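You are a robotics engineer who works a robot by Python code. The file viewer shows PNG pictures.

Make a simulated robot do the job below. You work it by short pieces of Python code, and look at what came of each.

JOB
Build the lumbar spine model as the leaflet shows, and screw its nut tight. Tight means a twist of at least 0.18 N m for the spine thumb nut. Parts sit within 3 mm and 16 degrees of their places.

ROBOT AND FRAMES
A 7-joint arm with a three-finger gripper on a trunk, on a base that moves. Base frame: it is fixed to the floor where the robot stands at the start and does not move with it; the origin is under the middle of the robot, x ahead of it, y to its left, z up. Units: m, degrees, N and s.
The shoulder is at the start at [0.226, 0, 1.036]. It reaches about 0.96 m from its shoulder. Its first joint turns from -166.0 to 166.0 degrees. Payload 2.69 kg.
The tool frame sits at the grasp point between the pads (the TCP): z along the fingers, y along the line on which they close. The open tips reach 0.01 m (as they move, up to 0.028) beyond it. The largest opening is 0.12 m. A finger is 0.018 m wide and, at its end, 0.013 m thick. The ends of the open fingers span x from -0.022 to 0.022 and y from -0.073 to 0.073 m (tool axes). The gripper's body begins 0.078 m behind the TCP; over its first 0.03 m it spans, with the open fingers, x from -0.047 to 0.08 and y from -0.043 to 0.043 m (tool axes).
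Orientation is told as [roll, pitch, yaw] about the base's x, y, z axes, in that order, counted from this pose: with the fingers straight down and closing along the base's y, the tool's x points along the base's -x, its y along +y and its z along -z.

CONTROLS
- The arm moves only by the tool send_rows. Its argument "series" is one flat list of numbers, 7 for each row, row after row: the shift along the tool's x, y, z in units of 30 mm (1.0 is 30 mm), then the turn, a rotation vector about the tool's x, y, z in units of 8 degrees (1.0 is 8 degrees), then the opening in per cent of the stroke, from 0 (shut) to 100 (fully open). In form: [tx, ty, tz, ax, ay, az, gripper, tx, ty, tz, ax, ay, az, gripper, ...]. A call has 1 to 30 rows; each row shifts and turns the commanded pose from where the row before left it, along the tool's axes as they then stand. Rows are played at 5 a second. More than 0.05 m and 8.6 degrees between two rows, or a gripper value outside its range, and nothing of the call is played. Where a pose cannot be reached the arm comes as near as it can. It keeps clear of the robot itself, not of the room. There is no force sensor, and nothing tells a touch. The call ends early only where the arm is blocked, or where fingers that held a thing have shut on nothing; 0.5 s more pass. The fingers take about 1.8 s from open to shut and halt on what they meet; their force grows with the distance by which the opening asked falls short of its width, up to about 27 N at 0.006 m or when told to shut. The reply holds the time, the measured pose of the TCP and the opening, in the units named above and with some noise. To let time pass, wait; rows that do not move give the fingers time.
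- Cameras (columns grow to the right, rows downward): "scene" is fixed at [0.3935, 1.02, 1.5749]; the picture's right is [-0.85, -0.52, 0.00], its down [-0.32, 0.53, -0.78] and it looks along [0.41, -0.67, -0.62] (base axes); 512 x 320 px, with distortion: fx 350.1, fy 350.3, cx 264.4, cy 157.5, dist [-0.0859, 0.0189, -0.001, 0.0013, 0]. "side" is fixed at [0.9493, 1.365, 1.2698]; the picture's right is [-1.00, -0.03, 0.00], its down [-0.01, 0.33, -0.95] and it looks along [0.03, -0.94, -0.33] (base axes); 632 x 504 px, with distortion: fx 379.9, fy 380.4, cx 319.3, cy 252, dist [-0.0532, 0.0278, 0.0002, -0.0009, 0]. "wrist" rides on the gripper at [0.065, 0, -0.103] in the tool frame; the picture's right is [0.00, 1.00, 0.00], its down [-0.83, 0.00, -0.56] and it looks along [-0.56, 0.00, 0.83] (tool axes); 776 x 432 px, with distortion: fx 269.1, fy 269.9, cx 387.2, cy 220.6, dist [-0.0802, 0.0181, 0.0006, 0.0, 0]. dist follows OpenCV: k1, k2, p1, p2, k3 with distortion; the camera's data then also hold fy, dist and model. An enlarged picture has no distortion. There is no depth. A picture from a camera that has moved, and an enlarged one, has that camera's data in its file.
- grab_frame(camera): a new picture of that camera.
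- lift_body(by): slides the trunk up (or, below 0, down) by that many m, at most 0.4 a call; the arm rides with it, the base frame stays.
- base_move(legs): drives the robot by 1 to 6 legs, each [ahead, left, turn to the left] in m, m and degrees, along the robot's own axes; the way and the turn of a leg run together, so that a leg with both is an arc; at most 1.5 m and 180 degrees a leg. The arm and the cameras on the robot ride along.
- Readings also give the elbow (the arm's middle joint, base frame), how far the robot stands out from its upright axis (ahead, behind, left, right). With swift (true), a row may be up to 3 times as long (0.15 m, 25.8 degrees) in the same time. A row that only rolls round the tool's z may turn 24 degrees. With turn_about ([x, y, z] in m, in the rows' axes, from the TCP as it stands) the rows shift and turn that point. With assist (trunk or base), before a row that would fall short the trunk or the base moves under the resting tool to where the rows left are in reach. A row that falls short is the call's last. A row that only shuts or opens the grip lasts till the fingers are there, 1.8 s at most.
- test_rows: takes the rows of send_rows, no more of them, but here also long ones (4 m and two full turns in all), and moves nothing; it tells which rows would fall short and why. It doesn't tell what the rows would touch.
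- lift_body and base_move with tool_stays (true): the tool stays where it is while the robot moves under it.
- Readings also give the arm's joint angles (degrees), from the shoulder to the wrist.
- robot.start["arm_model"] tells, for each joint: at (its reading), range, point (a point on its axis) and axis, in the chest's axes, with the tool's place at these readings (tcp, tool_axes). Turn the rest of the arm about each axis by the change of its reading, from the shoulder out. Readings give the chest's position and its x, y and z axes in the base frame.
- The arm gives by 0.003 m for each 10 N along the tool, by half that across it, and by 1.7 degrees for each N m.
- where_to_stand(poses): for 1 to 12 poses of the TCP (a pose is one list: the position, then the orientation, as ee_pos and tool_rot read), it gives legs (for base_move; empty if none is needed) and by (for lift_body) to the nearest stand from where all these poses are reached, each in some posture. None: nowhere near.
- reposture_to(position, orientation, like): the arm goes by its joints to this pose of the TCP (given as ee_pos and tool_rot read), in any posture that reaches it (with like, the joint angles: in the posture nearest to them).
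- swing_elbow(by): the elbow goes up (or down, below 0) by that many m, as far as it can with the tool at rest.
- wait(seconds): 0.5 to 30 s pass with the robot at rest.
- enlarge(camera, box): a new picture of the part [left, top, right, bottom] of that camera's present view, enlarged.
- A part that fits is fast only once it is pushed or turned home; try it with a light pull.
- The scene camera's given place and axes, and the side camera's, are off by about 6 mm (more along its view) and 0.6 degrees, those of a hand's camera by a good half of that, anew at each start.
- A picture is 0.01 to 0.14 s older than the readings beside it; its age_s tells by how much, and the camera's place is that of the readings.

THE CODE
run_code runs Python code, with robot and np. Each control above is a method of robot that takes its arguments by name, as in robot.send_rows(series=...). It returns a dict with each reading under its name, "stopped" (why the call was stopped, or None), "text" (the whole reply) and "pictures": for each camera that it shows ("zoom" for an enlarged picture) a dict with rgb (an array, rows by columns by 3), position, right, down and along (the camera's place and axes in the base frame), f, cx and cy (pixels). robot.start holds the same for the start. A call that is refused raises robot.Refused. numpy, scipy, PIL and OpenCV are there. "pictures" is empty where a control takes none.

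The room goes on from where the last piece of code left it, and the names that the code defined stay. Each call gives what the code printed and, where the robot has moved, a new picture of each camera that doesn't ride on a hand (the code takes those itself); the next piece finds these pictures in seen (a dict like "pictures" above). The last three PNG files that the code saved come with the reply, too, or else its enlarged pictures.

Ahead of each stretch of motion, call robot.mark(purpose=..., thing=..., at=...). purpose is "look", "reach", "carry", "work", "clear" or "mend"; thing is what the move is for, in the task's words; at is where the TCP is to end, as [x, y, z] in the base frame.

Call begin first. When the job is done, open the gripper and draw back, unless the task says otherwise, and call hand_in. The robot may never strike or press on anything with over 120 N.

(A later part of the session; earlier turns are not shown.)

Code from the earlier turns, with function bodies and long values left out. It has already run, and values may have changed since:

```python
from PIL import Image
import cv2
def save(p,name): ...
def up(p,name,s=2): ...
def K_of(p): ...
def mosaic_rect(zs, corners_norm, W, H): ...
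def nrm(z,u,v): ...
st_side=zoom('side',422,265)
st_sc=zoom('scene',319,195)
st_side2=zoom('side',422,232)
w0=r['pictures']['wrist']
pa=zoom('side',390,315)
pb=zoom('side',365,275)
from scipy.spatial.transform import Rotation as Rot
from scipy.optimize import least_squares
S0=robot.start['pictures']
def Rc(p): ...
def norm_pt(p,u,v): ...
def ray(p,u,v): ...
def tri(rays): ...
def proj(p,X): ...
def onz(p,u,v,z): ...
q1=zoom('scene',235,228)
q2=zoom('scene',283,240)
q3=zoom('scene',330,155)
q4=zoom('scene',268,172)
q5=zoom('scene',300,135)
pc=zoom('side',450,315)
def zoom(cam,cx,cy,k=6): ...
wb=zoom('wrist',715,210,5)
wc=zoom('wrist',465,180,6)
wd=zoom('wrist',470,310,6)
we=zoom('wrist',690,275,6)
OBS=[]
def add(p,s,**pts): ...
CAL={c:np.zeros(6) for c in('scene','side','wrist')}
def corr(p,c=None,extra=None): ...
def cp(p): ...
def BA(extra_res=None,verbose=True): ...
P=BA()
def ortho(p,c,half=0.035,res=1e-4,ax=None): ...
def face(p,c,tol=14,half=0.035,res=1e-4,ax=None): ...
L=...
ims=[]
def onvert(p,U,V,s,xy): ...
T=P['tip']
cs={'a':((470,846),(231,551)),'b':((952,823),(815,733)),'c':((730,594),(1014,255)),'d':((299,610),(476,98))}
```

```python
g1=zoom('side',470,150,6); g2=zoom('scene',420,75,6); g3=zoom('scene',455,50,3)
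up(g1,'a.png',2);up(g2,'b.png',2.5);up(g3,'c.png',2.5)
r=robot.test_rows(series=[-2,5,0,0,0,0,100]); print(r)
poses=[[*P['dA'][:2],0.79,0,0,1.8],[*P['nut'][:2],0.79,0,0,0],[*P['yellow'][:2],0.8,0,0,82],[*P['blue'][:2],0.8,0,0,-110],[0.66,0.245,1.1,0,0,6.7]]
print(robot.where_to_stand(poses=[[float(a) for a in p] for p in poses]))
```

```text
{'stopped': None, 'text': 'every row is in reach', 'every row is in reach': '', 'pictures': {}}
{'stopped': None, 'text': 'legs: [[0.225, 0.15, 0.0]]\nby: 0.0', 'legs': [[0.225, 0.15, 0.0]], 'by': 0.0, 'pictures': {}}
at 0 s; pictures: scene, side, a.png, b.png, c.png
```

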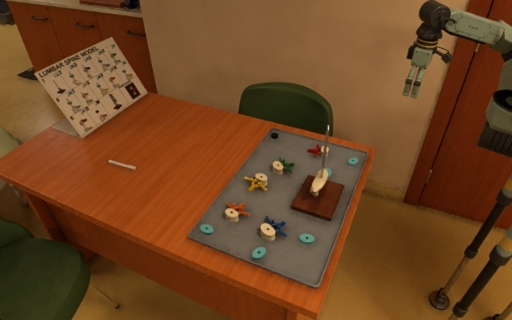

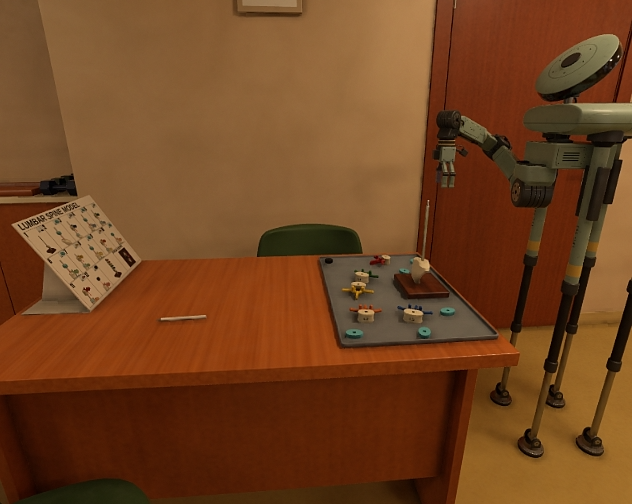

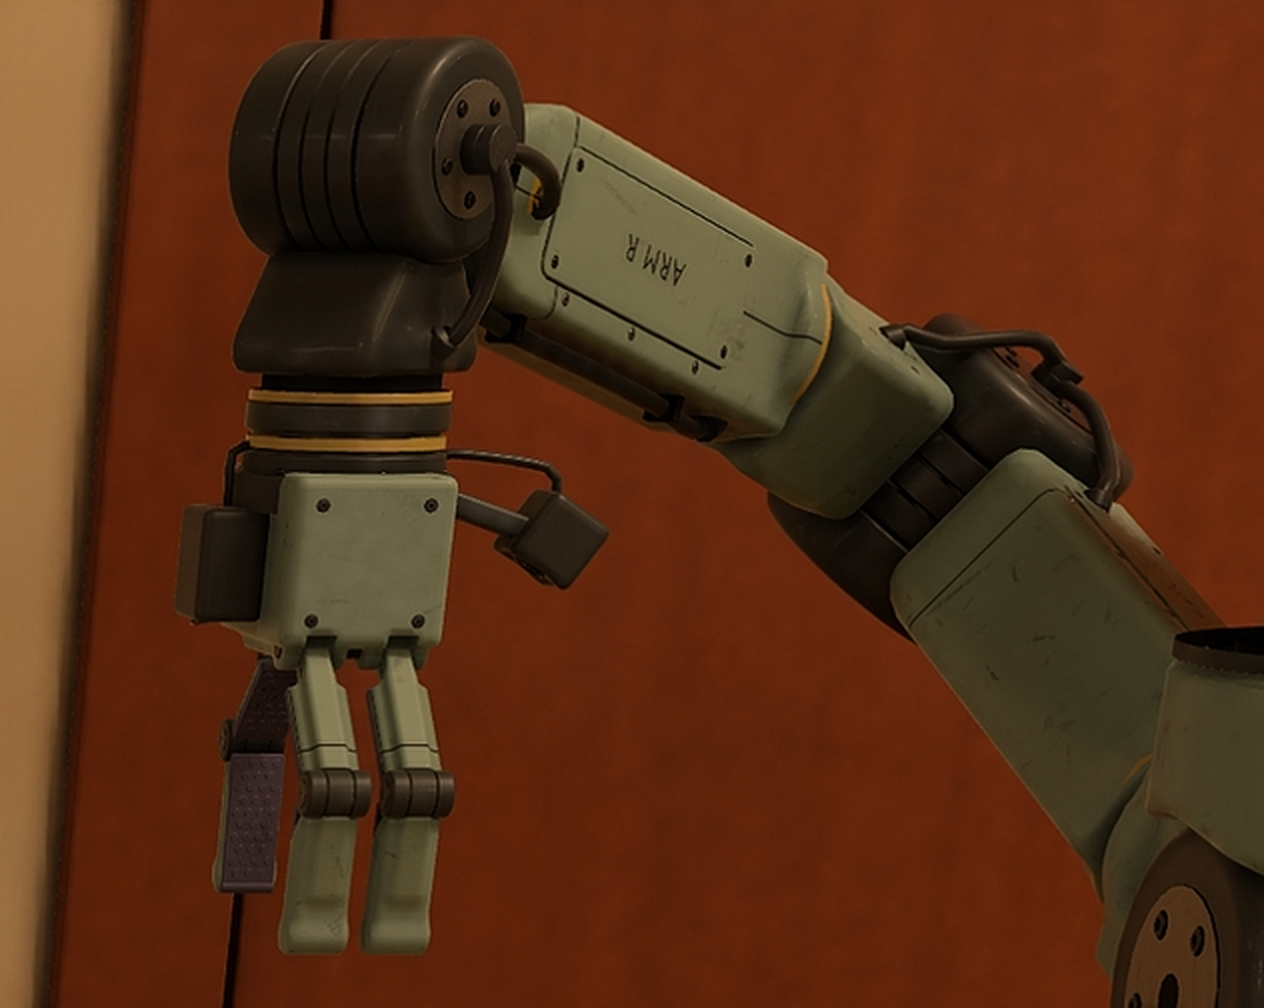

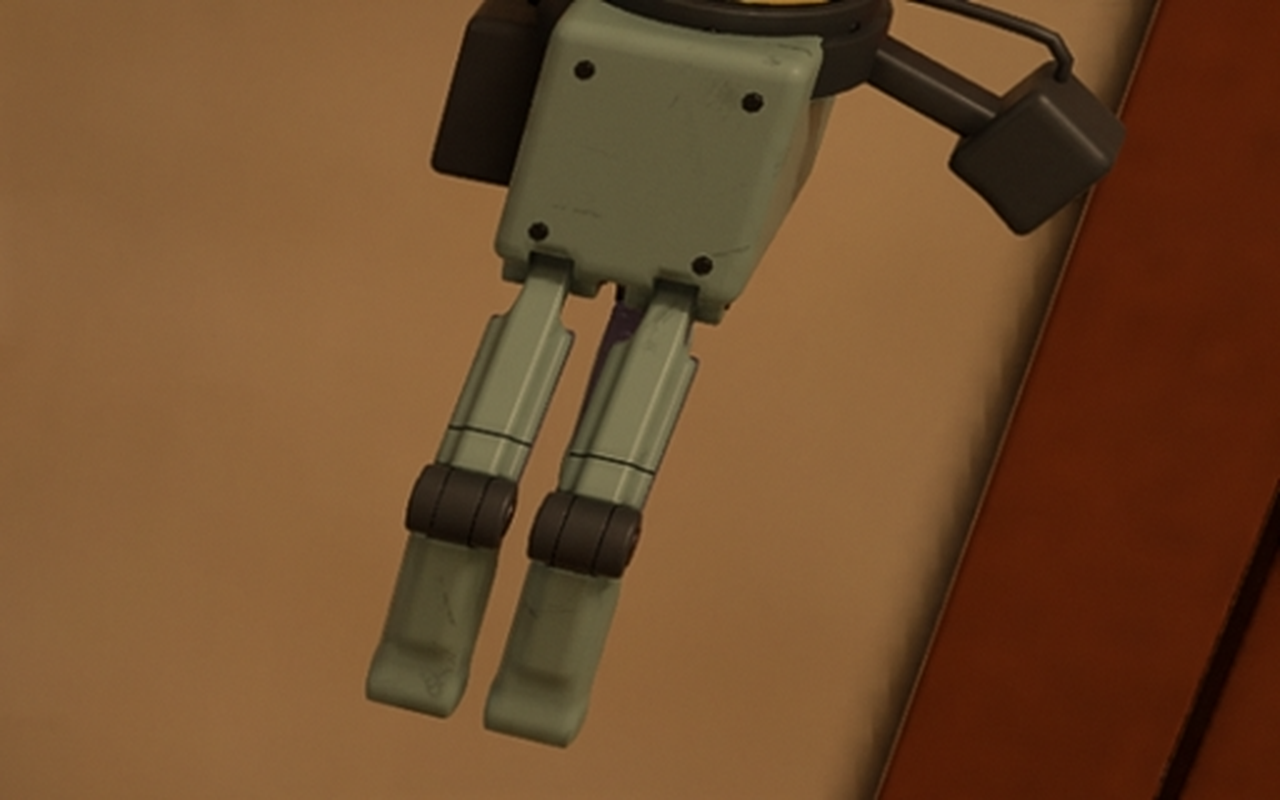

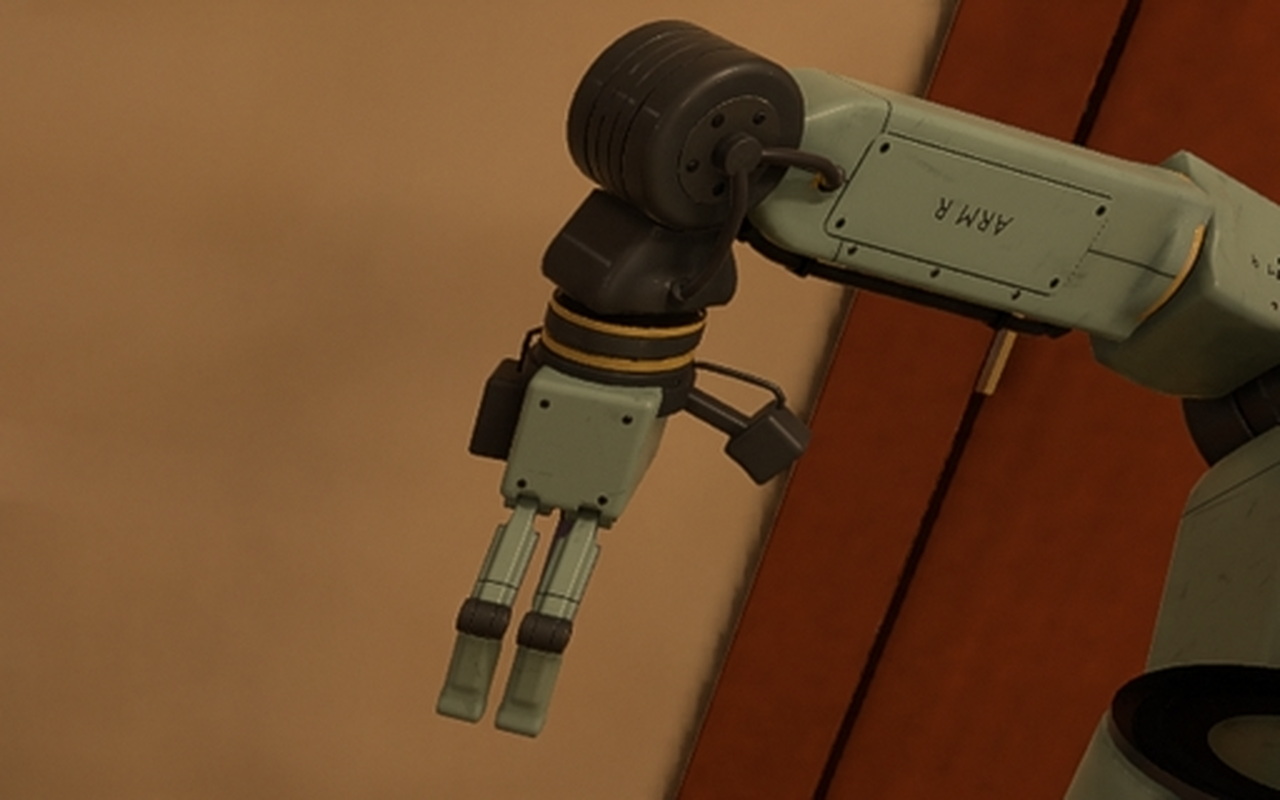

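```python
AM=robot.start['arm_model']
q0=np.array(AM['at']);JP=np.array(AM['point']);JA=np.array(AM['axis']);JA/=np.linalg.norm(JA,axis=1)[:,None];RNG=np.array(AM['range'])
def fk(q):
    R=np.eye(3);t=np.zeros(3);pts=[]
    for i in range(7):
        pts.append(R@JP[i]+t)
        Ri=Rot.from_rotvec(JA[i]*np.radians(q[i]-q0[i])).as_matrix()
        t=t+R@(JP[i]-Ri@JP[i]);R=R@Ri
    return R@np.array(AM['tcp'])+t,R@np.array(AM['tool_axes']).T,np.array(pts)
R0=np.diag([-1.,1,-1])
def Rt(rpy): return Rot.from_euler('xyz',rpy,degrees=True).as_matrix()@R0
tcp0=np.array(robot.start['ee_pos'])
for n,a,b in (('s1',(323,505),(584,69.5)),('s2',(431,505),(752,102.5)),('s3',(311.5,621),(538.5,231.5)),('s4',(418.5,621),(702.5,265)),('knuck',(452,793),(634,538)),('tipmid',(396,953),(527,738))):
    X,e=tri([ray(cp(g1),(a[0]+.5)/2-.5,(a[1]+.5)/2-.5),ray(cp(g2),(b[0]+.5)/2.5-.5,(b[1]+.5)/2.5-.5)]);print(n,(X-tcp0)@R0,e[0])
s0=dict(S0['scene'],cam='scene');d0=dict(S0['side'],cam='side')
print('table corners',onz(cp(s0),375,148,0.76),onz(cp(d0),519,352,0.76))
for uv in((501,400),(530,450),(590,447),(555,402)): print('foot',onz(cp(d0),*uv,0.01))
ROD=np.array([0.6595,0.245])
def clear(S,W,ez):
    d=W-S;L=np.linalg.norm(d)
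    if L>0.715: return -1
    u=d/L;rad=np.sqrt(0.362**2-L*L/4);upv=np.array([0,0,1.])-u[2]*u;upv/=np.linalg.norm(upv);rt=np.cross(u,upv)
    h=min(ez,rad*np.sin(np.radians(50)))
    E=(S+W)/2+upv*h+rt*np.sqrt(rad*rad-h*h)
    pts=np.vstack([np.linspace(S,E,30),np.linspace(E,W,30)])
    dd=np.sqrt(((pts[:,:2]-ROD)**2).sum(1)+np.maximum(pts[:,2]-1.055,0)**2)
    return dd.min()
names=['dA','dB','dC','dD','dE','blue','green','yellow','orange','red','nut']
print(names)
for sx in (0.3,0.35,0.4,0.44):
    for sy in (0.1,0.15,0.2,0.25,0.3,0.35,0.4):
        print(sx,sy,np.round([1000*clear(np.array([sx,sy,1.036]),np.array([*P[n][:2],1.03]),0.16) for n in names]))
```

```text
s1 [-0.0163  0.0426 -0.1302] 1.0311852544144014e-05
s2 [ 0.0177  0.0427 -0.1301] 5.175897004801958e-05
s3 [-0.0163  0.0427 -0.0942] 1.4577704511791414e-05
s4 [ 0.0178  0.0426 -0.0942] 1.1373177786805884e-05
knuck [ 0.024   0.0736 -0.0443] 0.0007919919824870971
tipmid [0.0139 0.0694 0.008 ] 0.00021336622154694422
table corners [ 0.5874 -0.1321  0.76  ] [0.5004 0.5936 0.76  ]
foot [ 0.1183 -0.1315  0.01  ]
foot [0.1235 0.1663 0.01  ]
foot [-0.1333  0.1476  0.01  ]
foot [-0.1369 -0.1195  0.01  ]
['dA', 'dB', 'dC', 'dD', 'dE', 'blue', 'green', 'yellow', 'orange', 'red', 'nut']
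0.3 0.1 [-1000.   114.    65.   134.   240.    76.   165.   128.    71.   241.   277.]
0.3 0.15 [ 76. 110.  66. 134. 240.  76. 158. 123.  87. 241. 253.]
0.3 0.2 [ 94. 108.  70. 134. 240.  77. 149. 115.  98. 241. 221.]
0.3 0.25 [113. 109.  77. 134. 240.  77. 138. 105. 107. 239. 184.]
0.3 0.3 [132. 110.  87. 134. 240.  80. 125.  94. 107. 232. 136.]
0.3 0.35 [  149.   115.   101.   134.   240.    85.   109.    82.   110.   220. -1000.]
0.3 0.4 [  164.   123.   117.   134.   239.    95.    93.    73.   116.   203. -1000.]
0.35 0.1 [ 58. 106.  56. 134. 240.  82. 177. 150. 105. 241. 287.]
0.35 0.15 [ 82. 107.  56. 134. 240.  82. 170. 143. 114. 241. 258.]
0.35 0.2 [ 98. 108.  58. 134. 240.  81. 162. 135. 114. 241. 230.]
0.35 0.25 [113. 107.  63. 134. 240.  79. 151. 123. 112. 240. 201.]
0.35 0.3 [126. 106.  72. 134. 240.  77. 138. 111. 109. 235. 170.]
0.35 0.35 [133. 106.  87. 134. 240.  77. 123.  97. 107. 224. 132.]
0.35 0.4 [143. 110. 107. 134. 239.  83. 106.  83. 107. 209.  75.]
0.4 0.1 [ 81. 116.  57. 134. 240.  97. 185. 167. 134. 241. 277.]
0.4 0.15 [ 90. 113.  57. 134. 240.  97. 179. 160. 131. 241. 247.]
0.4 0.2 [ 97. 105.  56. 134. 240.  95. 171. 151. 120. 241. 219.]
0.4 0.25 [ 96. 100.  55. 134. 240.  90. 161. 139. 112. 240. 193.]
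0.4 0.3 [100. 101.  59. 134. 240.  83. 148. 125. 109. 236. 169.]
0.4 0.35 [108. 106.  73. 134. 240.  78. 132. 109. 112. 226. 143.]
0.4 0.4 [120. 106.  96. 134. 238.  77. 115.  94. 109. 212. 112.]
0.44 0.1 [ 93. 115.  66. 134. 240. 113. 189. 178. 142. 241. 258.]
0.44 0.15 [ 91. 101.  66. 134. 239. 113. 184. 171. 126. 239. 229.]
0.44 0.2 [ 82.  88.  63. 134. 224. 111. 177. 162. 110. 224. 203.]
0.44 0.25 [ 78.  81.  59. 134. 220. 105. 167. 150.  98. 220. 179.]
0.44 0.3 [ 82.  82.  55. 134. 226.  95. 154. 135.  92. 222. 157.]
0.44 0.35 [ 92.  89.  62. 134. 240.  84. 138. 119.  95. 226. 137.]
0.44 0.4 [105. 100.  87. 134. 237.  77. 120. 101. 104. 212. 117.]
at 0 s; pictures: none, as the robot has not moved
```

```python
def show(r):
    print({k:r[k] for k in ('stopped','time_s','ee_pos','tool_rot','opening','joint angles','elbow','chest position') if k in r})
robot.mark(purpose='reach',thing='first disc',at=[0.51,-0.138,1.047])
r=robot.base_move(legs=[[0.125,0.36,0]],tool_stays=True); print(r['text']); LAST=r
```

```text
time_s: 4.1
ee_pos: [0.5084, -0.1392, 1.0478]
tool_rot: [0.0, 0.0, 0.0]
opening: 0.12
joint angles: [109.8, 99.8, -56.6, 114.1, -65.3, 115.2, -167.0]
elbow: [0.1925, -0.1797, 1.1172]
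trunk travel left (down, up): [-0.613, 0.0]
robot x, y, heading: [0.0532, 0.1609, 0.0]
stands out: [0.5, 0.306, 0.306, 0.408]
chest position: [0.1802, 0.1626, 1.0356]
chest axes: [[1.0, 0.0, 0.0002], [0.0, 1.0, 0.0002], [-0.0002, -0.0002, 1.0]]
cut short: leg 1
at 4 s; pictures: scene, side
```

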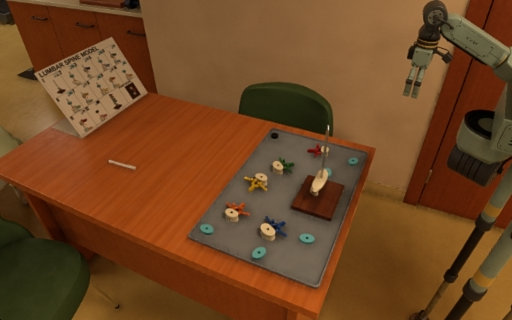

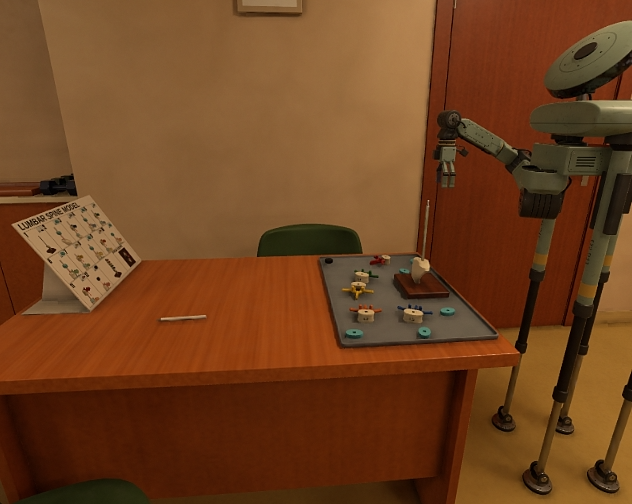

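```python
robot.mark(purpose='reach',thing='first disc',at=[0.58,0.06,1.047])
r=robot.base_move(legs=[[0.072,0.2,0]]); print(r['text']); LAST=r
```

```text
time_s: 6.5
ee_pos: [0.5798, 0.0633, 1.0474]
tool_rot: [0.0, 0.0, 0.0]
opening: 0.12
joint angles: [109.8, 99.8, -56.6, 114.1, -65.3, 115.2, -167.0]
elbow: [0.2626, 0.0253, 1.1184]
trunk travel left (down, up): [-0.613, 0.0]
robot x, y, heading: [0.1256, 0.3606, 0.0]
stands out: [0.501, 0.306, 0.306, 0.408]
chest position: [0.2524, 0.3629, 1.0366]
chest axes: [[1.0, 0.0002, -0.0001], [-0.0002, 1.0, -0.0001], [0.0001, 0.0001, 1.0]]
at 7 s; pictures: scene, side
```

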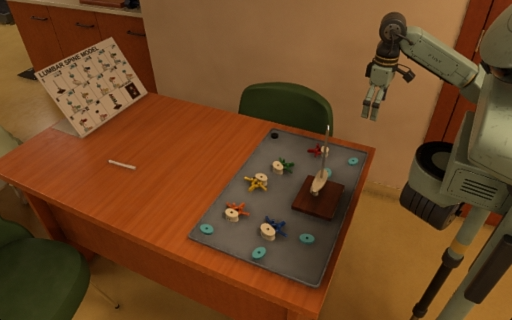

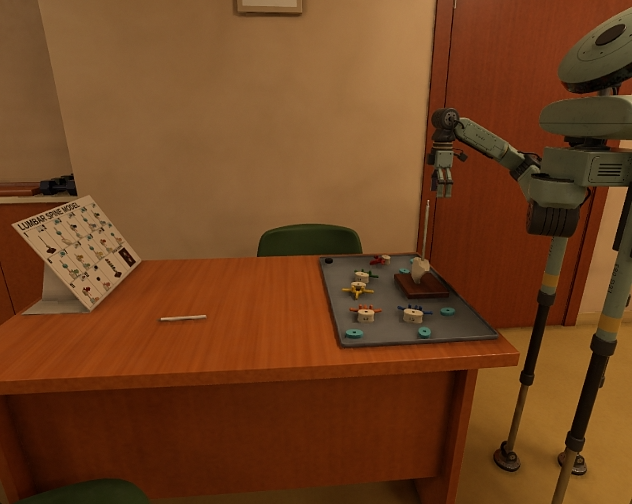

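```python
ST=[0]; POSE={0:(tcp0,Rt([0,0,0]))}
def newst(r):
    global LAST,WP
    LAST=r; ST[0]+=1; POSE[ST[0]]=(np.array(r['ee_pos']),Rt(r['tool_rot'])); WP=None
def wrist():
    global WP
    WP=robot.grab_frame(camera='wrist')['pictures']['wrist']; WP['cam']='wrist'; WP['st']=ST[0]; return WP
def zat(cam,X,k=6):
    base={'scene':s0,'side':d0}.get(cam) or (WP if WP is not None else wrist())
    u,v=proj(cp(base),np.array(X,float))[0]; p=zoom(cam,u,v,k); p['st']=ST[0]; return p
def camintool(p):
    t,R=POSE[p['st']]; return (np.array(p['position'])-t)@R, R.T@Rc(p)
newst(r); w1=wrist(); up(w1,'a.png',2)
w0['st']=0;w0['cam']='wrist'
print(*camintool(w0),*camintool(w1),sep='\n')
g3=zat('side',POSE[1][0]+[0,0.04,0.06]);g4=zat('scene',POSE[1][0]+[0,0.04,0.06])
def screws(p,hint=np.zeros(3),side=1):
    t,R=POSE[p['st']]; out={}
    for n,x in (('s1',(-.017,.0427,-.130)),('s2',(.017,.0427,-.130)),('s3',(-.017,.0427,-.094)),('s4',(.017,.0427,-.094))):
        u,v=proj(cp(p),t+R@np.array(x)+hint)[0]; g=p['rgb'].astype(float).sum(2)
        for it in range(3):
            yy,xx=np.mgrid[:g.shape[0],:g.shape[1]]; rr=np.hypot(xx-u,yy-v); rad=0.0021*p['f']/np.linalg.norm(t-p['position'])
            bg=np.median(g[(rr>rad+1.5)&(rr<rad+3)]); w=np.clip(bg*.85-g,0,bg*.25)*(rr<rad+2); u,v=(w*xx).sum()/w.sum(),(w*yy).sum()/w.sum()
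        out[n]=(u,v)
    return out
a,b=screws(g3),screws(g4)
for n in a:
    X,e=tri([ray(cp(g3),*a[n]),ray(cp(g4),*b[n])]); print(n,(X-POSE[1][0])@POSE[1][1],e[0])
```

```text
[ 0.0638 -0.0018 -0.1054]
[[ 0.0036 -0.831  -0.5563]
 [ 1.      0.0026  0.0025]
 [-0.0006 -0.5563  0.831 ]]
[ 0.0634 -0.0005 -0.1034]
[[ 0.006  -0.8317 -0.5552]
 [ 1.      0.0054  0.0027]
 [ 0.0008 -0.5552  0.8317]]
s1 [-0.0173  0.0434 -0.1294] 1.671887072866469e-07
s2 [ 0.0167  0.0435 -0.1293] 2.432219409107657e-05
s3 [-0.0172  0.0434 -0.0933] 5.442484915270796e-05
s4 [ 0.0167  0.0434 -0.0933] 7.431407736713387e-05
at 7 s; pictures: a.png
```

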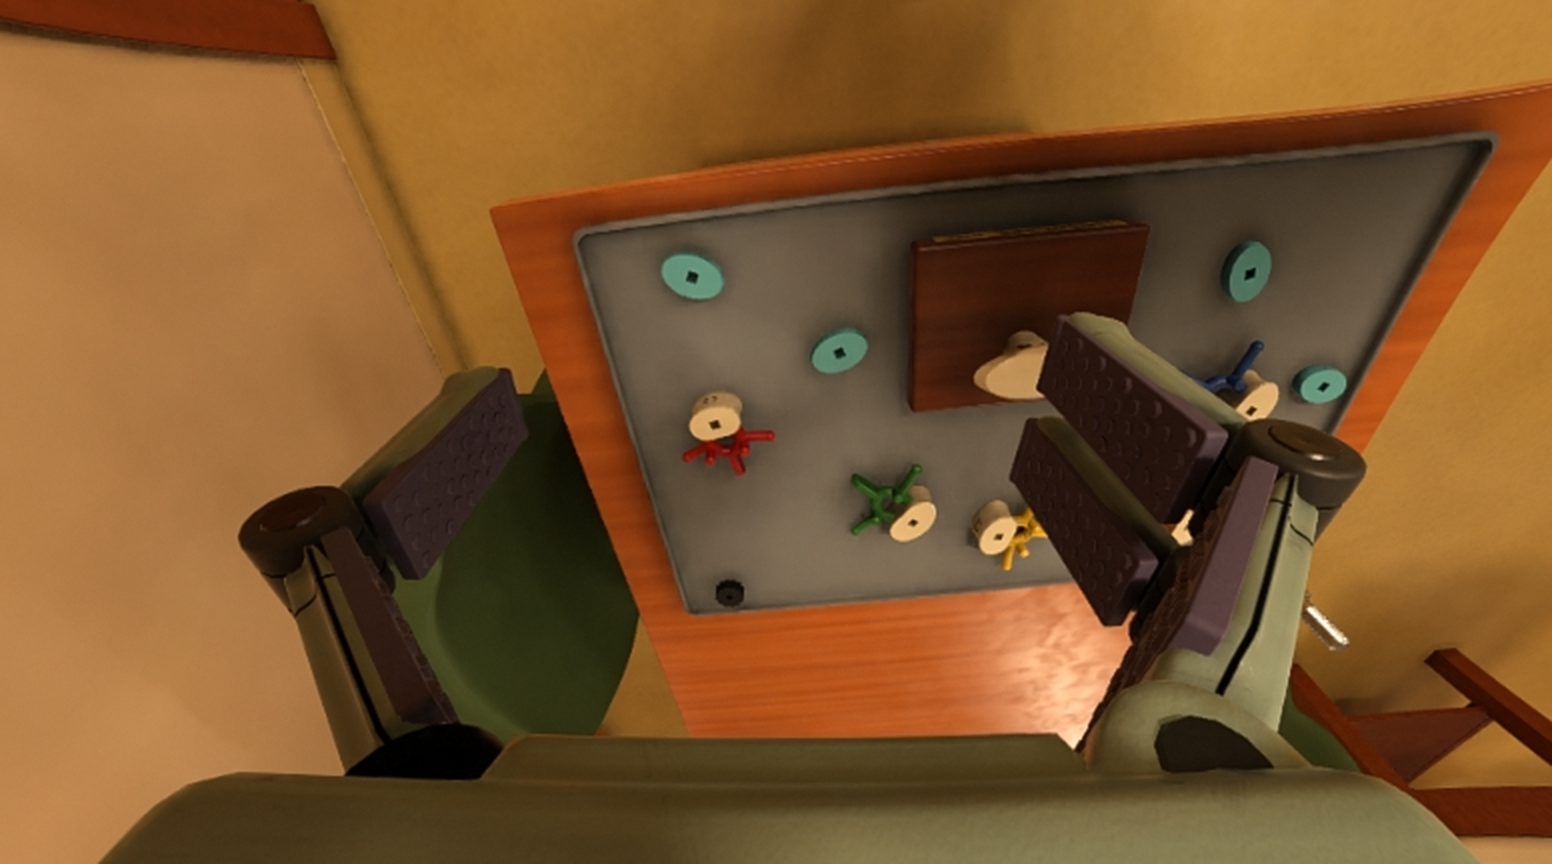

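```python
import time
from scipy.ndimage import map_coordinates
def samp(p,q,X):
    uv=proj(q,X.reshape(-1,3)); g=p.get('g')
    if g is None: g=p['g']=p['rgb'].astype(np.float32).sum(2)
    return map_coordinates(g,[uv[:,1],uv[:,0]],order=1,mode='nearest').reshape(X.shape[:-1])
def hole(p,c,q=None,ax=None,search=0.005):
    """square hole near c in the plane; returns centre, angle (mod 90), side, rms"""
    q=cp(p) if q is None else q
    ex,ey=(np.array([1.,0,0]),np.array([0,1.,0])) if ax is None else ax
    res=2e-4; n=int((search+.008)/res); g=np.arange(-n,n+1)*res
    im=samp(p,q,np.array(c)+g[None,:,None]*ex+g[:,None,None]*ey).astype(np.float32)
    k=np.arange(-40,41)*res; best=(-2,)
    for a in np.radians(np.arange(0,90,10)):
        u=k[None]*np.cos(a)+k[:,None]*np.sin(a); v=-k[None]*np.sin(a)+k[:,None]*np.cos(a)
        m=cv2.matchTemplate(im,(np.maximum(abs(u),abs(v))>.0038).astype(np.float32),cv2.TM_CCOEFF_NORMED)
        i,j=np.unravel_index(m.argmax(),m.shape)
        if m[i,j]>best[0]: best=(m[i,j],g[j+40],g[i+40],a)
    sc,x,y,a=best; hs=np.array([.0038,.0038])
    for it in range(3):
        A=[];b=[]
        for s in range(4):
            an=a+s*np.pi/2; nn=np.array([np.cos(an),np.sin(an)]); tt=np.array([-nn[1],nn[0]])
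            ts=np.linspace(-.0026,.0026,11); ds=np.linspace(-.0013,.0013,53)
            xy=np.array([x,y])+ts[:,None,None]*tt+(hs[s%2]+ds)[None,:,None]*nn
            v=samp(p,q,np.array(c)+xy[...,:1]*ex+xy[...,1:]*ey)
            for t,row in zip(ts,v):
                lo,hi=row[:8].mean(),row[-8:].mean()
                if hi-lo<20: continue
                f=(row-lo)/(hi-lo); idx=np.where((f[:-1]<.5)&(f[1:]>=.5))[0]
                if len(idx)==0: continue
                i=idx[-1]; d=ds[i]+(ds[1]-ds[0])*(.5-f[i])/(f[i+1]-f[i])
                A.append([nn[0],nn[1],-t,s%2==0,s%2==1]); b.append(d)
        if len(b)<20: return None
        A=np.array(A,float);b=np.array(b);w=np.ones(len(b))
        for _ in range(4):
            d=np.linalg.lstsq(A*w[:,None],b*w,rcond=None)[0]; e=A@d-b; w=1/np.sqrt(1+(e/7e-5)**2)
        x+=d[0];y+=d[1];a+=d[2];hs+=d[3:]
    X=np.array(c)+x*ex+y*ey
    return dict(X=X,ang=np.degrees(a)%90,side=hs*2000,rms=float(np.median(abs(e))*1000),score=float(sc),uv=proj(q,X)[0],n=len(b))
def good(h): return h is not None and h['score']>.75 and h['n']>=40 and abs(h['side']-7.6).max()<.5 and h['rms']<.15
ONTRAY=['dA','dB','dC','dD','dE','blue','green','yellow','orange','red']
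def inview(X):
    q=cp(WP); c=(X-q['position'])@Rc(q)
    if c[2]<.02: return False
    if abs(c[0]/c[2])>1.55 or abs(c[1]/c[2])>.9: return False
    u,v=proj(q,X)[0]; return 12<u<764 and 12<v<365
def survey(names=None,verbose=True):
    if WP is None: wrist()
    for n in (names or ONTRAY):
        if not inview(P[n]): continue
        p=zat('wrist',P[n]); h=hole(p,P[n])
        if good(h):
            OBS.append((p,n,*h['uv']))
            if verbose: print(n,((h['X']-P[n])*1000).round(2),round(h['ang'],1),h['side'].round(2),round(h['rms'],3))
t=time.time();survey();print(time.time()-t)
pt=zat('wrist',P['tip']);pn=zat('wrist',P['nut'])
Image.fromarray(np.vstack([pt['rgb'],pn['rgb']])).save('a.png')
g1['st']=g2['st']=0
for p in (g1,g2,g3,g4):
    for n,uv in screws(p).items(): OBS.append((p,'T'+n,*uv))
WPS={0:w0,1:w1}
```

```text
dB [-3.06 -1.57  0.  ] 75.4 [7.52 7.54] 0.022
dC [-2.38 -1.01  0.  ] 19.9 [7.6  7.62] 0.016
dD [-1.83  0.77  0.  ] 27.0 [7.67 7.61] 0.013
dE [-1.3   0.53  0.  ] 72.0 [7.66 7.65] 0.009
blue [-2.99 -1.26  0.  ] 69.6 [7.59 7.57] 0.014
green [-2.93  0.4   0.  ] 56.9 [7.62 7.66] 0.02
yellow [-3.49 -0.26  0.  ] 82.4 [7.63 7.61] 0.022
red [-1.98  0.75  0.  ] 17.3 [7.62 7.69] 0.012
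5.458751201629639
at 7 s; pictures: a.png
```

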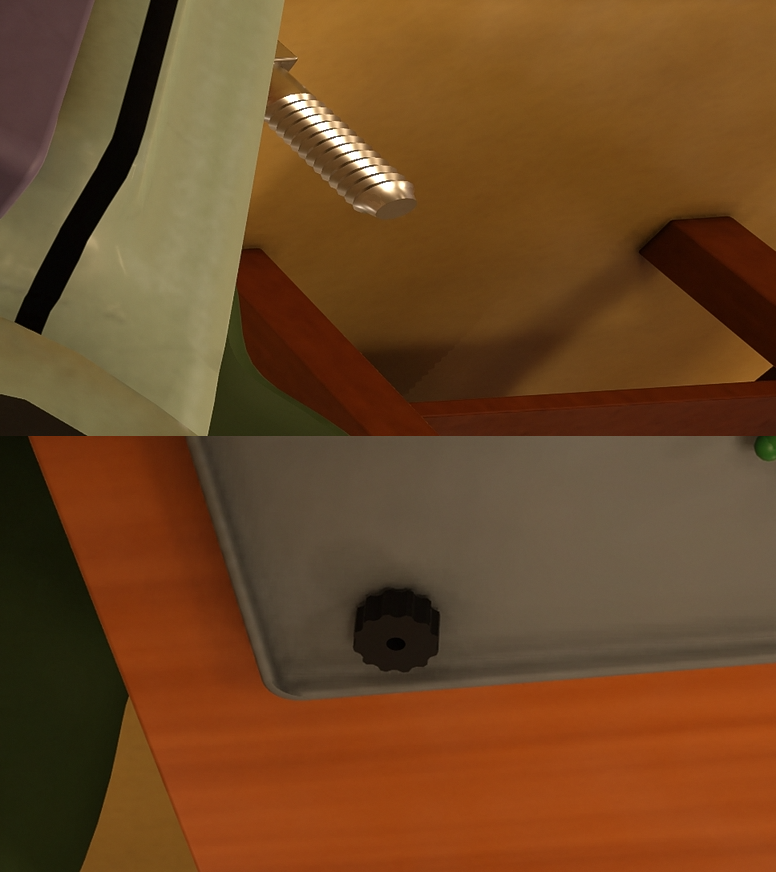

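```python
add(pt,1,tip=(395.5,208.5)); add(pn,1,nut=(396.5,644-436))
new=[]
for o in OBS:
    p,n=o[0],o[1]
    if n in ONTRAY and not (p['cam']=='wrist' and p['st']==1):
        h=hole(p,P[n])
        if good(h): o=(p,n,*h['uv'])
        else: print('keep',p['cam'],n,h)
    new.append(o)
OBS[:]=new
Mp0=np.array([.065,0,-.103]); MR0=Rc(dict(right=[0,1,0],down=[-.831,0,-.556],along=[-.556,0,.831]))
MOUNT=np.zeros(6); REP=np.zeros(6); HAND={s:np.zeros(6) for s in POSE}
TP={'Ts1':np.array([-.017,.043,-.130]),'Ts2':np.array([.017,.043,-.130]),'Ts3':np.array([-.017,.043,-.094]),'Ts4':np.array([.017,.043,-.094])}
rv=lambda v: cv2.Rodrigues(np.array(v,float))[0]
lg=lambda R: Rot.from_matrix(R).as_rotvec()
def hand(s=None,d=None):
    s=ST[0] if s is None else s
    d=HAND.get(s,np.zeros(6)) if d is None else d
    return POSE[s][0]+d[:3], rv(d[3:])@POSE[s][1]
def mount(m=None):
    m=MOUNT if m is None else m
    return Mp0+m[:3],MR0@rv(m[3:])
def cp(p):
    q=dict(p)
    if p['cam']=='wrist':
        t,R=hand(p['st']);mp,mR=mount();o,R=t+R@mp,R@mR
    else: o,R=corr(p)
    q['position']=o;q['right'],q['down'],q['along']=R.T; return q
def BA2(verbose=True):
    cnt={}
    for o in OBS: cnt[o[1]]=cnt.get(o[1],0)+1
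    names=sorted(n for n in cnt if cnt[n]>1); obs=[o for o in OBS if o[1] in names]
    sts=sorted({o[0]['st'] for o in obs if o[0]['cam']=='wrist' or o[1][0]=='T'})
    ni=np.array([names.index(o[1]) for o in obs]); isT=np.array([o[1][0]=='T' for o in obs])
    si=np.array([sts.index(o[0]['st']) if (o[0]['cam']=='wrist' or o[1][0]=='T') else 0 for o in obs])
    ci=np.array([{'scene':0,'side':1}.get(o[0]['cam'],2+s) for o,s in zip(obs,si)])
    nm=np.array([norm_pt(o[0],o[2],o[3]) for o in obs]); ff=np.array([o[0]['f'] for o in obs])
    sg=np.array([0.7 if o[1].startswith('tip') else (.4 if ('B' in o[1][1:2] and len(o[1])==3) or o[1]=='nut' else .2) for o in obs])
    reps={s:(np.array(WPS[s]['position']),Rc(WPS[s])) for s in sts if s in WPS}
    Rs,Rd=Rc(s0),Rc(d0)
    def un(x): return x[:6],x[6:12],x[12:18],x[18:24],x[24:24+6*len(sts)].reshape(-1,6),x[24+6*len(sts):].reshape(-1,3)
    def res(x,show=False):
        a,b,m,rp,H,X=un(x); mp,mR=mount(m); rpp,rpR=mount(rp)
        hs=[hand(s,h) for s,h in zip(sts,H)]
        O=np.array([s0['position']+Rs@a[:3],d0['position']+Rd@b[:3]]+[t+R@mp for t,R in hs]); RR=np.array([Rs@rv(a[3:]),Rd@rv(b[3:])]+[R@mR for t,R in hs])
        Ht=np.array([h[0] for h in hs]);HR=np.array([h[1] for h in hs])
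        Xo=np.where(isT[:,None],Ht[si]+np.einsum('nij,nj->ni',HR[si],X[ni]),X[ni])
        c=np.einsum('ni,nij->nj',Xo-O[ci],RR[ci]); e=(c[:,:2]/c[:,2:]-nm)*ff[:,None]
        if show:
            for o,ee,s in zip(obs,e,sg):
                if abs(ee).max()>3*s: print('  res',o[0]['cam'],o[0].get('st'),o[1],ee.round(2))
        r=[(e/sg[:,None]).ravel()]
        for c_ in(a,b): r+=[c_[:3]/[.004,.004,.007],c_[3:]/np.radians(.4)]
        r+=[m[:3]/.003,m[3:]/np.radians(.3),rp[:3]/.003,rp[3:]/np.radians(.3),(H[:,:3]/.0006).ravel(),(H[:,3:]/np.radians(.15)).ravel()]
        for s,(t,R) in zip(sts,hs):
            if s in reps:
                D=(R@rpR).T@reps[s][1]
                r+=[(t+R@rpp-reps[s][0])/.0008,np.array([D[2,1]-D[1,2],D[0,2]-D[2,0],D[1,0]-D[0,1]])/2/np.radians(.12)]
        for grp in (('dA','dB','dC','dD','dE'),('blue','green','yellow','orange','red')):
            zs=np.array([X[names.index(n)][2] for n in grp]); r.append((zs-zs.mean())/.0001)
        T=[X[names.index('Ts%d'%i)] for i in(1,2,3,4)]
        r.append(np.array([T[0][0]+T[1][0],T[2][0]+T[3][0],T[0][1]-T[1][1],T[0][1]-T[2][1],T[0][1]-T[3][1],T[0][2]-T[1][2],T[2][2]-T[3][2]])/.0001)
        return np.concatenate(r)
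    x0=np.r_[CAL['scene'],CAL['side'],MOUNT,REP,np.concatenate([HAND.get(s,np.zeros(6)) for s in sts]),np.concatenate([TP[n] if n[0]=='T' else P[n] for n in names])]
    s=least_squares(res,x0,x_scale=1e-3,loss='soft_l1',f_scale=2,diff_step=None,max_nfev=40)
    a,b,m,rp,H,X=un(s.x); CAL['scene'],CAL['side']=a,b; MOUNT[:]=m;REP[:]=rp
    for s_,h in zip(sts,H): HAND[s_]=h
    for n,x in zip(names,X): (TP if n[0]=='T' else P)[n]=x
    res(s.x,True)
    if verbose:
        f=lambda c:((c[:3]*1000).round(2),np.degrees(c[3:]).round(2))
        print('cost',round(s.cost,1),len(s.fun)-len(s.x)); print('scene',*f(a),'side',*f(b));print('mount',*f(m),'rep',*f(rp))
        for s_ in sts[-6:]: print('hand',s_,*f(HAND[s_]))
        print('tip',P['tip'],'Ts1',TP['Ts1'])
BA2()
for n in ONTRAY+['nut']: print(n,P[n])
```

```text
cost 18.8 111
scene [ 2.87 -3.44 -3.03] [-0.3  -0.11 -0.03] side [ 0.08 -0.97 -3.15] [0.01 0.18 0.11]
mount [-3.07  1.02  2.65] [ 0.15  0.32 -0.05] rep [-1.24 -1.01 -1.32] [-0.02  0.09 -0.19]
hand 0 [-0.26 -0.16  0.29] [0.05 0.04 0.05]
hand 1 [ 0.35  0.16 -0.34] [0.01 0.04 0.04]
tip [0.6595 0.2468 1.0527] Ts1 [-0.017   0.0444 -0.1289]
dA [0.8868 0.5363 0.775 ]
dB [0.7097 0.527  0.775 ]
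dC [0.6187 0.4132 0.775 ]
dD [0.6862 0.1157 0.775 ]
dE [0.6291 0.0092 0.775 ]
blue [0.7246 0.4552 0.791 ]
green [0.8417 0.1909 0.791 ]
yellow [0.8599 0.2737 0.791 ]
orange [0.8513 0.457  0.791 ]
red [0.7397 0.0204 0.791 ]
nut [0.9531 0.0222 0.7803]
at 7 s; pictures: none, as the robot has not moved
```

```python
CMD=dict(p=hand()[0].copy(),rpy=np.zeros(3),g=100.)
def plan(wps,sm=3):
    """wps: (pos, yaw or rpy, grip, m per row); gives absolute samples [x,y,z,r,p,y,g]"""
    cur=np.r_[CMD['p'],CMD['rpy'],CMD['g']]; K=[cur];T=[0]
    for p,a,g,v in wps:
        a=np.r_[K[-1][3:5],a] if np.isscalar(a) else np.array(a,float)
        n=np.r_[p,a,g]; d=n-K[-1]
        T.append(T[-1]+max(np.linalg.norm(d[:3])/v,np.linalg.norm(d[3:6])/8.4,abs(d[6])/11,1e-3));K.append(n)
    N=int(np.ceil(T[-1]-1e-6)); ts=np.linspace(0,T[-1],N+1);K=np.array(K)
    S=np.array([np.interp(ts,T,K[:,i]) for i in range(7)]).T
    if sm>1:
        S=np.vstack([S[:1]]*(sm-1)+[S]+[S[-1:]]*(sm-1)); S=np.array([S[i:i+sm].mean(0) for i in range(len(S)-sm+1)])
    return S
def rows(S):
    out=[]
    for a,b in zip(S[:-1],S[1:]):
        Ra,Rb=Rt(a[3:6]),Rt(b[3:6])
        out.append(np.r_[(b[:3]-a[:3])@Ra/.03,np.degrees(lg(Ra.T@Rb))/8,np.clip(b[6],0,100)])
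    return np.array(out)
def play(S,test=True,**kw):
    R=rows(S)
    for i in range(0,len(R),30):
        ser=[float(x) for x in R[i:i+30].ravel()]
        if test:
            t=robot.test_rows(series=ser)
            if 'every row is in reach' not in t['text']: raise RuntimeError(t['text'])
        r=robot.send_rows(series=ser,**kw); e=S[min(i+30,len(R))]
        CMD.update(p=e[:3].copy(),rpy=e[3:6].copy(),g=float(e[6])); newst(r); POSE[ST[0]]=(np.array(r['ee_pos']),Rt(CMD['rpy'])); CMDS[ST[0]]=CMD['p'].copy()
        if r['stopped'] or np.linalg.norm(np.array(r['ee_pos'])-CMD['p'])>.008: print(r['text']); raise RuntimeError('stopped %s'%r['stopped'])
    show(r); print('read-cmd',((np.array(r['ee_pos'])-CMD['p'])*1000).round(1)); return r
CMDS={}
def go(wps,sm=3,**kw): return play(plan(wps,sm),**kw)
def grip(g,n=1):
    c=np.r_[CMD['p'],CMD['rpy'],CMD['g']]; d=c.copy(); d[6]=g; return play(np.array([c]+[d]*n),test=False)
def mark(purpose,thing,at): robot.mark(purpose=purpose,thing=thing,at=[round(float(x),4) for x in at])
tgt=np.r_[P['dE'][:2],0.828]
mark('reach','first disc',np.r_[tgt[:2],0.795])
r=go([(np.r_[tgt[:2],0.87],-100,45,.04),(tgt,-108,45,.02)]); print(r['text'],r['pictures'].keys())
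```

```text
{'stopped': None, 'time_s': 10.3, 'ee_pos': [0.6294, 0.01, 0.8286], 'tool_rot': [-0.4, -0.2, -108.0], 'opening': 0.0555, 'joint angles': [109.0, 102.6, -93.9, 114.1, -79.9, 81.6, -68.1], 'elbow': [0.2736, 0.0209, 1.1121], 'chest position': [0.2531, 0.3637, 1.0351]}
read-cmd [0.3 0.8 0.6]
time_s: 10.3
ee_pos: [0.6294, 0.01, 0.8286]
tool_rot: [-0.4, -0.2, -108.0]
opening: 0.0555
joint angles: [109.0, 102.6, -93.9, 114.1, -79.9, 81.6, -68.1]
elbow: [0.2736, 0.0209, 1.1121]
joints allow a turn about the tool's z of: [120.0, -100.0]
trunk travel left (down, up): [-0.613, 0.0]
robot x, y, heading: [0.1257, 0.3609, 0.0]
stands out: [0.554, 0.306, 0.306, 0.424]
chest position: [0.2531, 0.3637, 1.0351]
chest axes: [[1.0, 0.0002, 0.0], [-0.0002, 1.0, 0.0], [0.0, 0.0, 1.0]] dict_keys([])
at 10 s; pictures: scene, side
```

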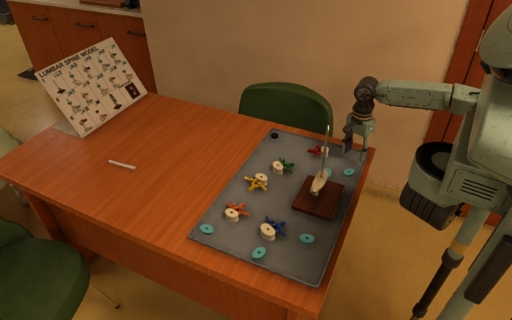

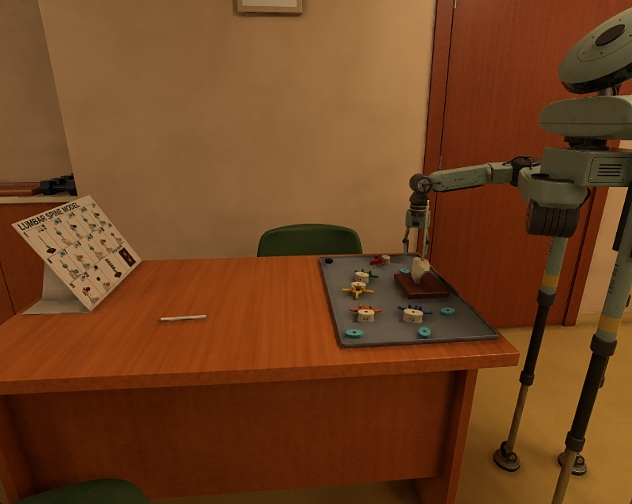

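```python
POSE[ST[0]]=(np.array(LAST['ee_pos']),Rt(LAST['tool_rot']))
w=wrist();WPS[ST[0]]=w; up(w,'a.png',1.5); print(*camintool(w))
survey(); BA2()
a=zat('side',CMD['p']); b=zat('scene',CMD['p']+[0,0,0.02],4)
up(a,'b.png',1.5);up(b,'c.png',2)
```

```text
[ 0.0647 -0.0007 -0.1035] [[ 0.006  -0.8324 -0.5542]
 [ 1.      0.003   0.0063]
 [-0.0036 -0.5542  0.8323]]
red [ 2.75 -2.52  0.  ] 17.0 [7.72 7.74] 0.006
cost 21.6 119
scene [ 3.54 -4.13 -2.34] [-0.29 -0.12 -0.04] side [-0.25 -1.17 -2.42] [0.02 0.16 0.12]
mount [-3.12 -1.07  3.03] [ 0.14  0.36 -0.07] rep [-0.59 -0.88 -1.02] [ 0.01  0.17 -0.19]
hand 0 [ 0.15 -0.21  0.46] [0.02 0.05 0.02]
hand 1 [ 0.76  0.26 -0.17] [-0.01  0.05  0.02]
hand 2 [-0.15 -0.06 -0.34] [ 0.02 -0.09  0.03]
tip [0.66   0.245  1.0525] Ts1 [-0.017   0.0424 -0.1286]
at 10 s; pictures: a.png, b.png, c.png
```

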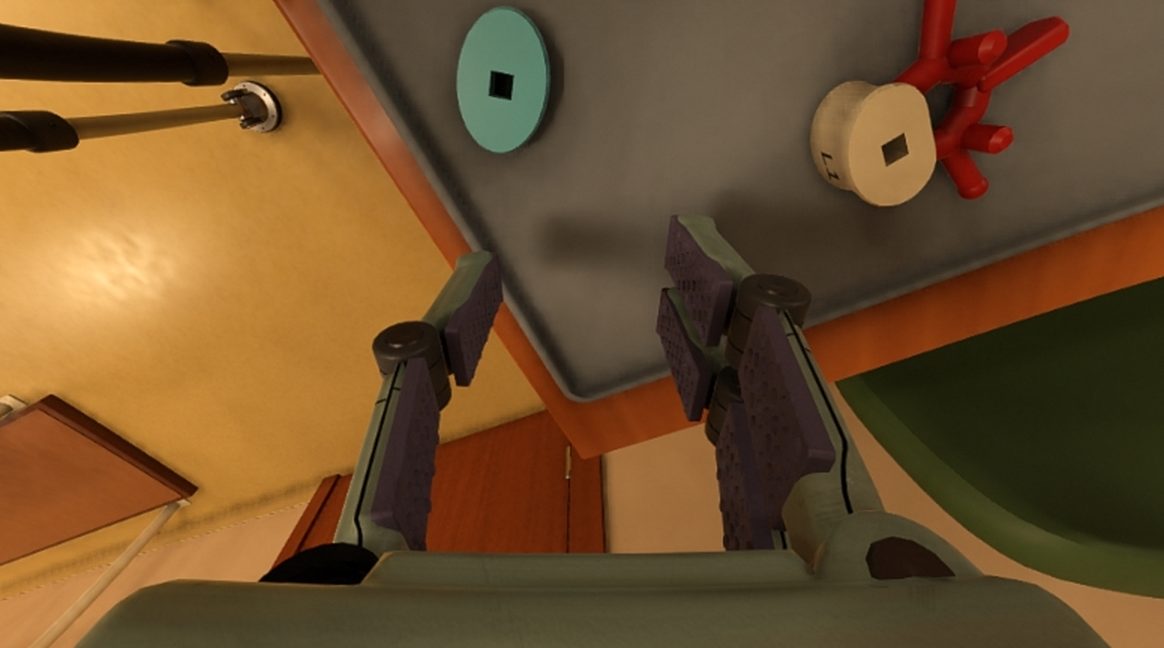

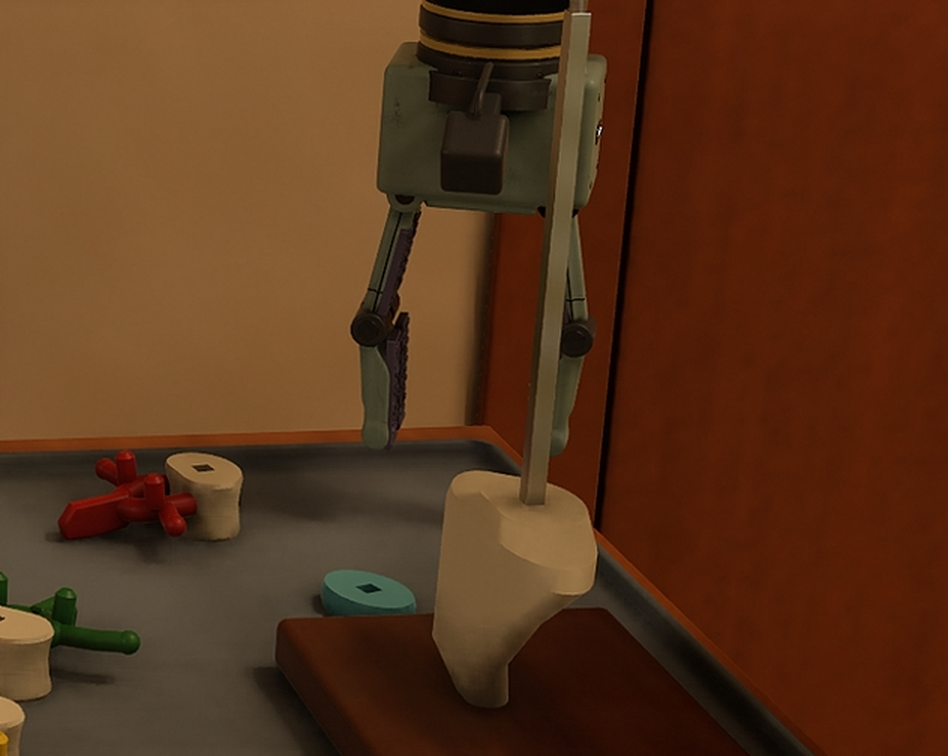

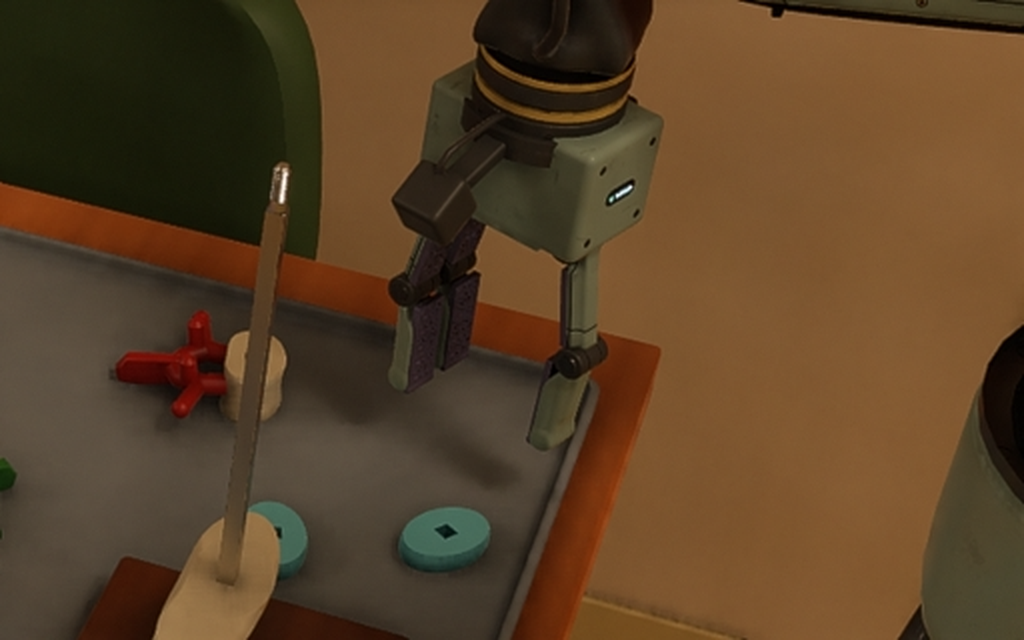

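```python
def fixed_check(n,c=None,cams=('scene','side'),search=0.006):
    c=P[n] if c is None else c; out=[]
    for cam in cams:
        p=zat(cam,c); h=hole(p,c,search=search)
        if good(h): out.append((p,h))
    return out
for n in ONTRAY:
    print(n,[(p['cam'],((h['X']-P[n])*1000).round(1)[:2],round(h['ang'],1)) for p,h in fixed_check(n)])
c=onz(cp(w),501/1.5,85/1.5,P['dE'][2]); print(c)
for p,h in fixed_check('x',c,('scene','side','wrist')):
    print(p['cam'],h); OBS.append((p,'dE2',*h['uv'])); P['dE2']=h['X']
print(face(p,P['dE2'])[0])
BA2(); print(P['dE2'])
# finger tips
print((tri([ray(cp(a),377/1.5,448/1.5),ray(cp(b),399/2,389/2)])[0]-hand()[0])@hand()[1])
ft=zat('wrist',hand()[0]+hand()[1]@[0,0,.015],3); up(ft,'a.png',2)
```

```text
dA [('scene', array([-0.1,  0.1]), np.float64(1.7)), ('side', array([0.1, 0. ]), np.float64(1.9))]
dB [('scene', array([0.1, 0. ]), np.float64(75.1)), ('side', array([0., 0.]), np.float64(74.6))]
dC [('scene', array([0.1, 0. ]), np.float64(19.7)), ('side', array([0.2, 0.4]), np.float64(19.7))]
dD [('side', array([0.3, 0.2]), np.float64(25.3))]
dE []
blue [('scene', array([0.2, 0.1]), np.float64(69.5)), ('side', array([0., 0.]), np.float64(71.1))]
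green [('scene', array([0. , 0.1]), np.float64(57.5)), ('side', array([ 0.1, -0.1]), np.float64(55.0))]
yellow [('scene', array([ 0. , -0.2]), np.float64(81.8)), ('side', array([0.1, 0.3]), np.float64(84.7))]
orange [('scene', array([0.1, 0.1]), np.float64(86.7)), ('side', array([ 0.2, -0.1]), np.float64(87.8))]
red [('side', array([ 0.2, -0.1]), np.float64(19.3))]
[0.6211 0.0731 0.7745]
scene {'X': array([0.6214, 0.0727, 0.7745]), 'ang': np.float64(60.954466701872796), 'side': array([7.5161, 7.5032]), 'rms': 0.028597287232361476, 'score': 0.9515944123268127, 'uv': array([253.4403, 158.3488]), 'n': 44}
wrist {'X': array([0.6211, 0.073 , 0.7745]), 'ang': np.float64(60.671795452184575), 'side': array([7.736, 7.746]), 'rms': 0.006076194100802505, 'score': 0.97505784034729, 'uv': array([395.7874, 227.8117]), 'n': 44}
{'hc': array([0.0182, 0.0159]), 'ha': np.float64(60.7), 'hs': np.float64(7.67), 'oc': array([-0.1452, -0.2699]), 'ax': array([30.309 , 36.3826]), 'oa': np.float64(51.5)}
cost 21.6 120
scene [ 3.68 -4.25 -1.83] [-0.29 -0.12 -0.03] side [-0.06 -1.34 -1.74] [0.02 0.16 0.12]
mount [-3.14 -0.94  3.07] [ 0.14  0.36 -0.06] rep [-0.61 -0.87 -1.03] [ 0.01  0.17 -0.19]
hand 0 [ 0.15 -0.16  0.51] [0.02 0.05 0.03]
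hand 1 [ 0.73  0.2  -0.12] [-0.01  0.05  0.03]
hand 2 [-0.14 -0.04 -0.45] [ 0.02 -0.08  0.03]
tip [0.6599 0.245  1.0525] Ts1 [-0.017   0.0425 -0.1285]
[0.6213 0.0729 0.7749]
[0.0212 0.0341 0.0275]
at 10 s; pictures: a.png
```

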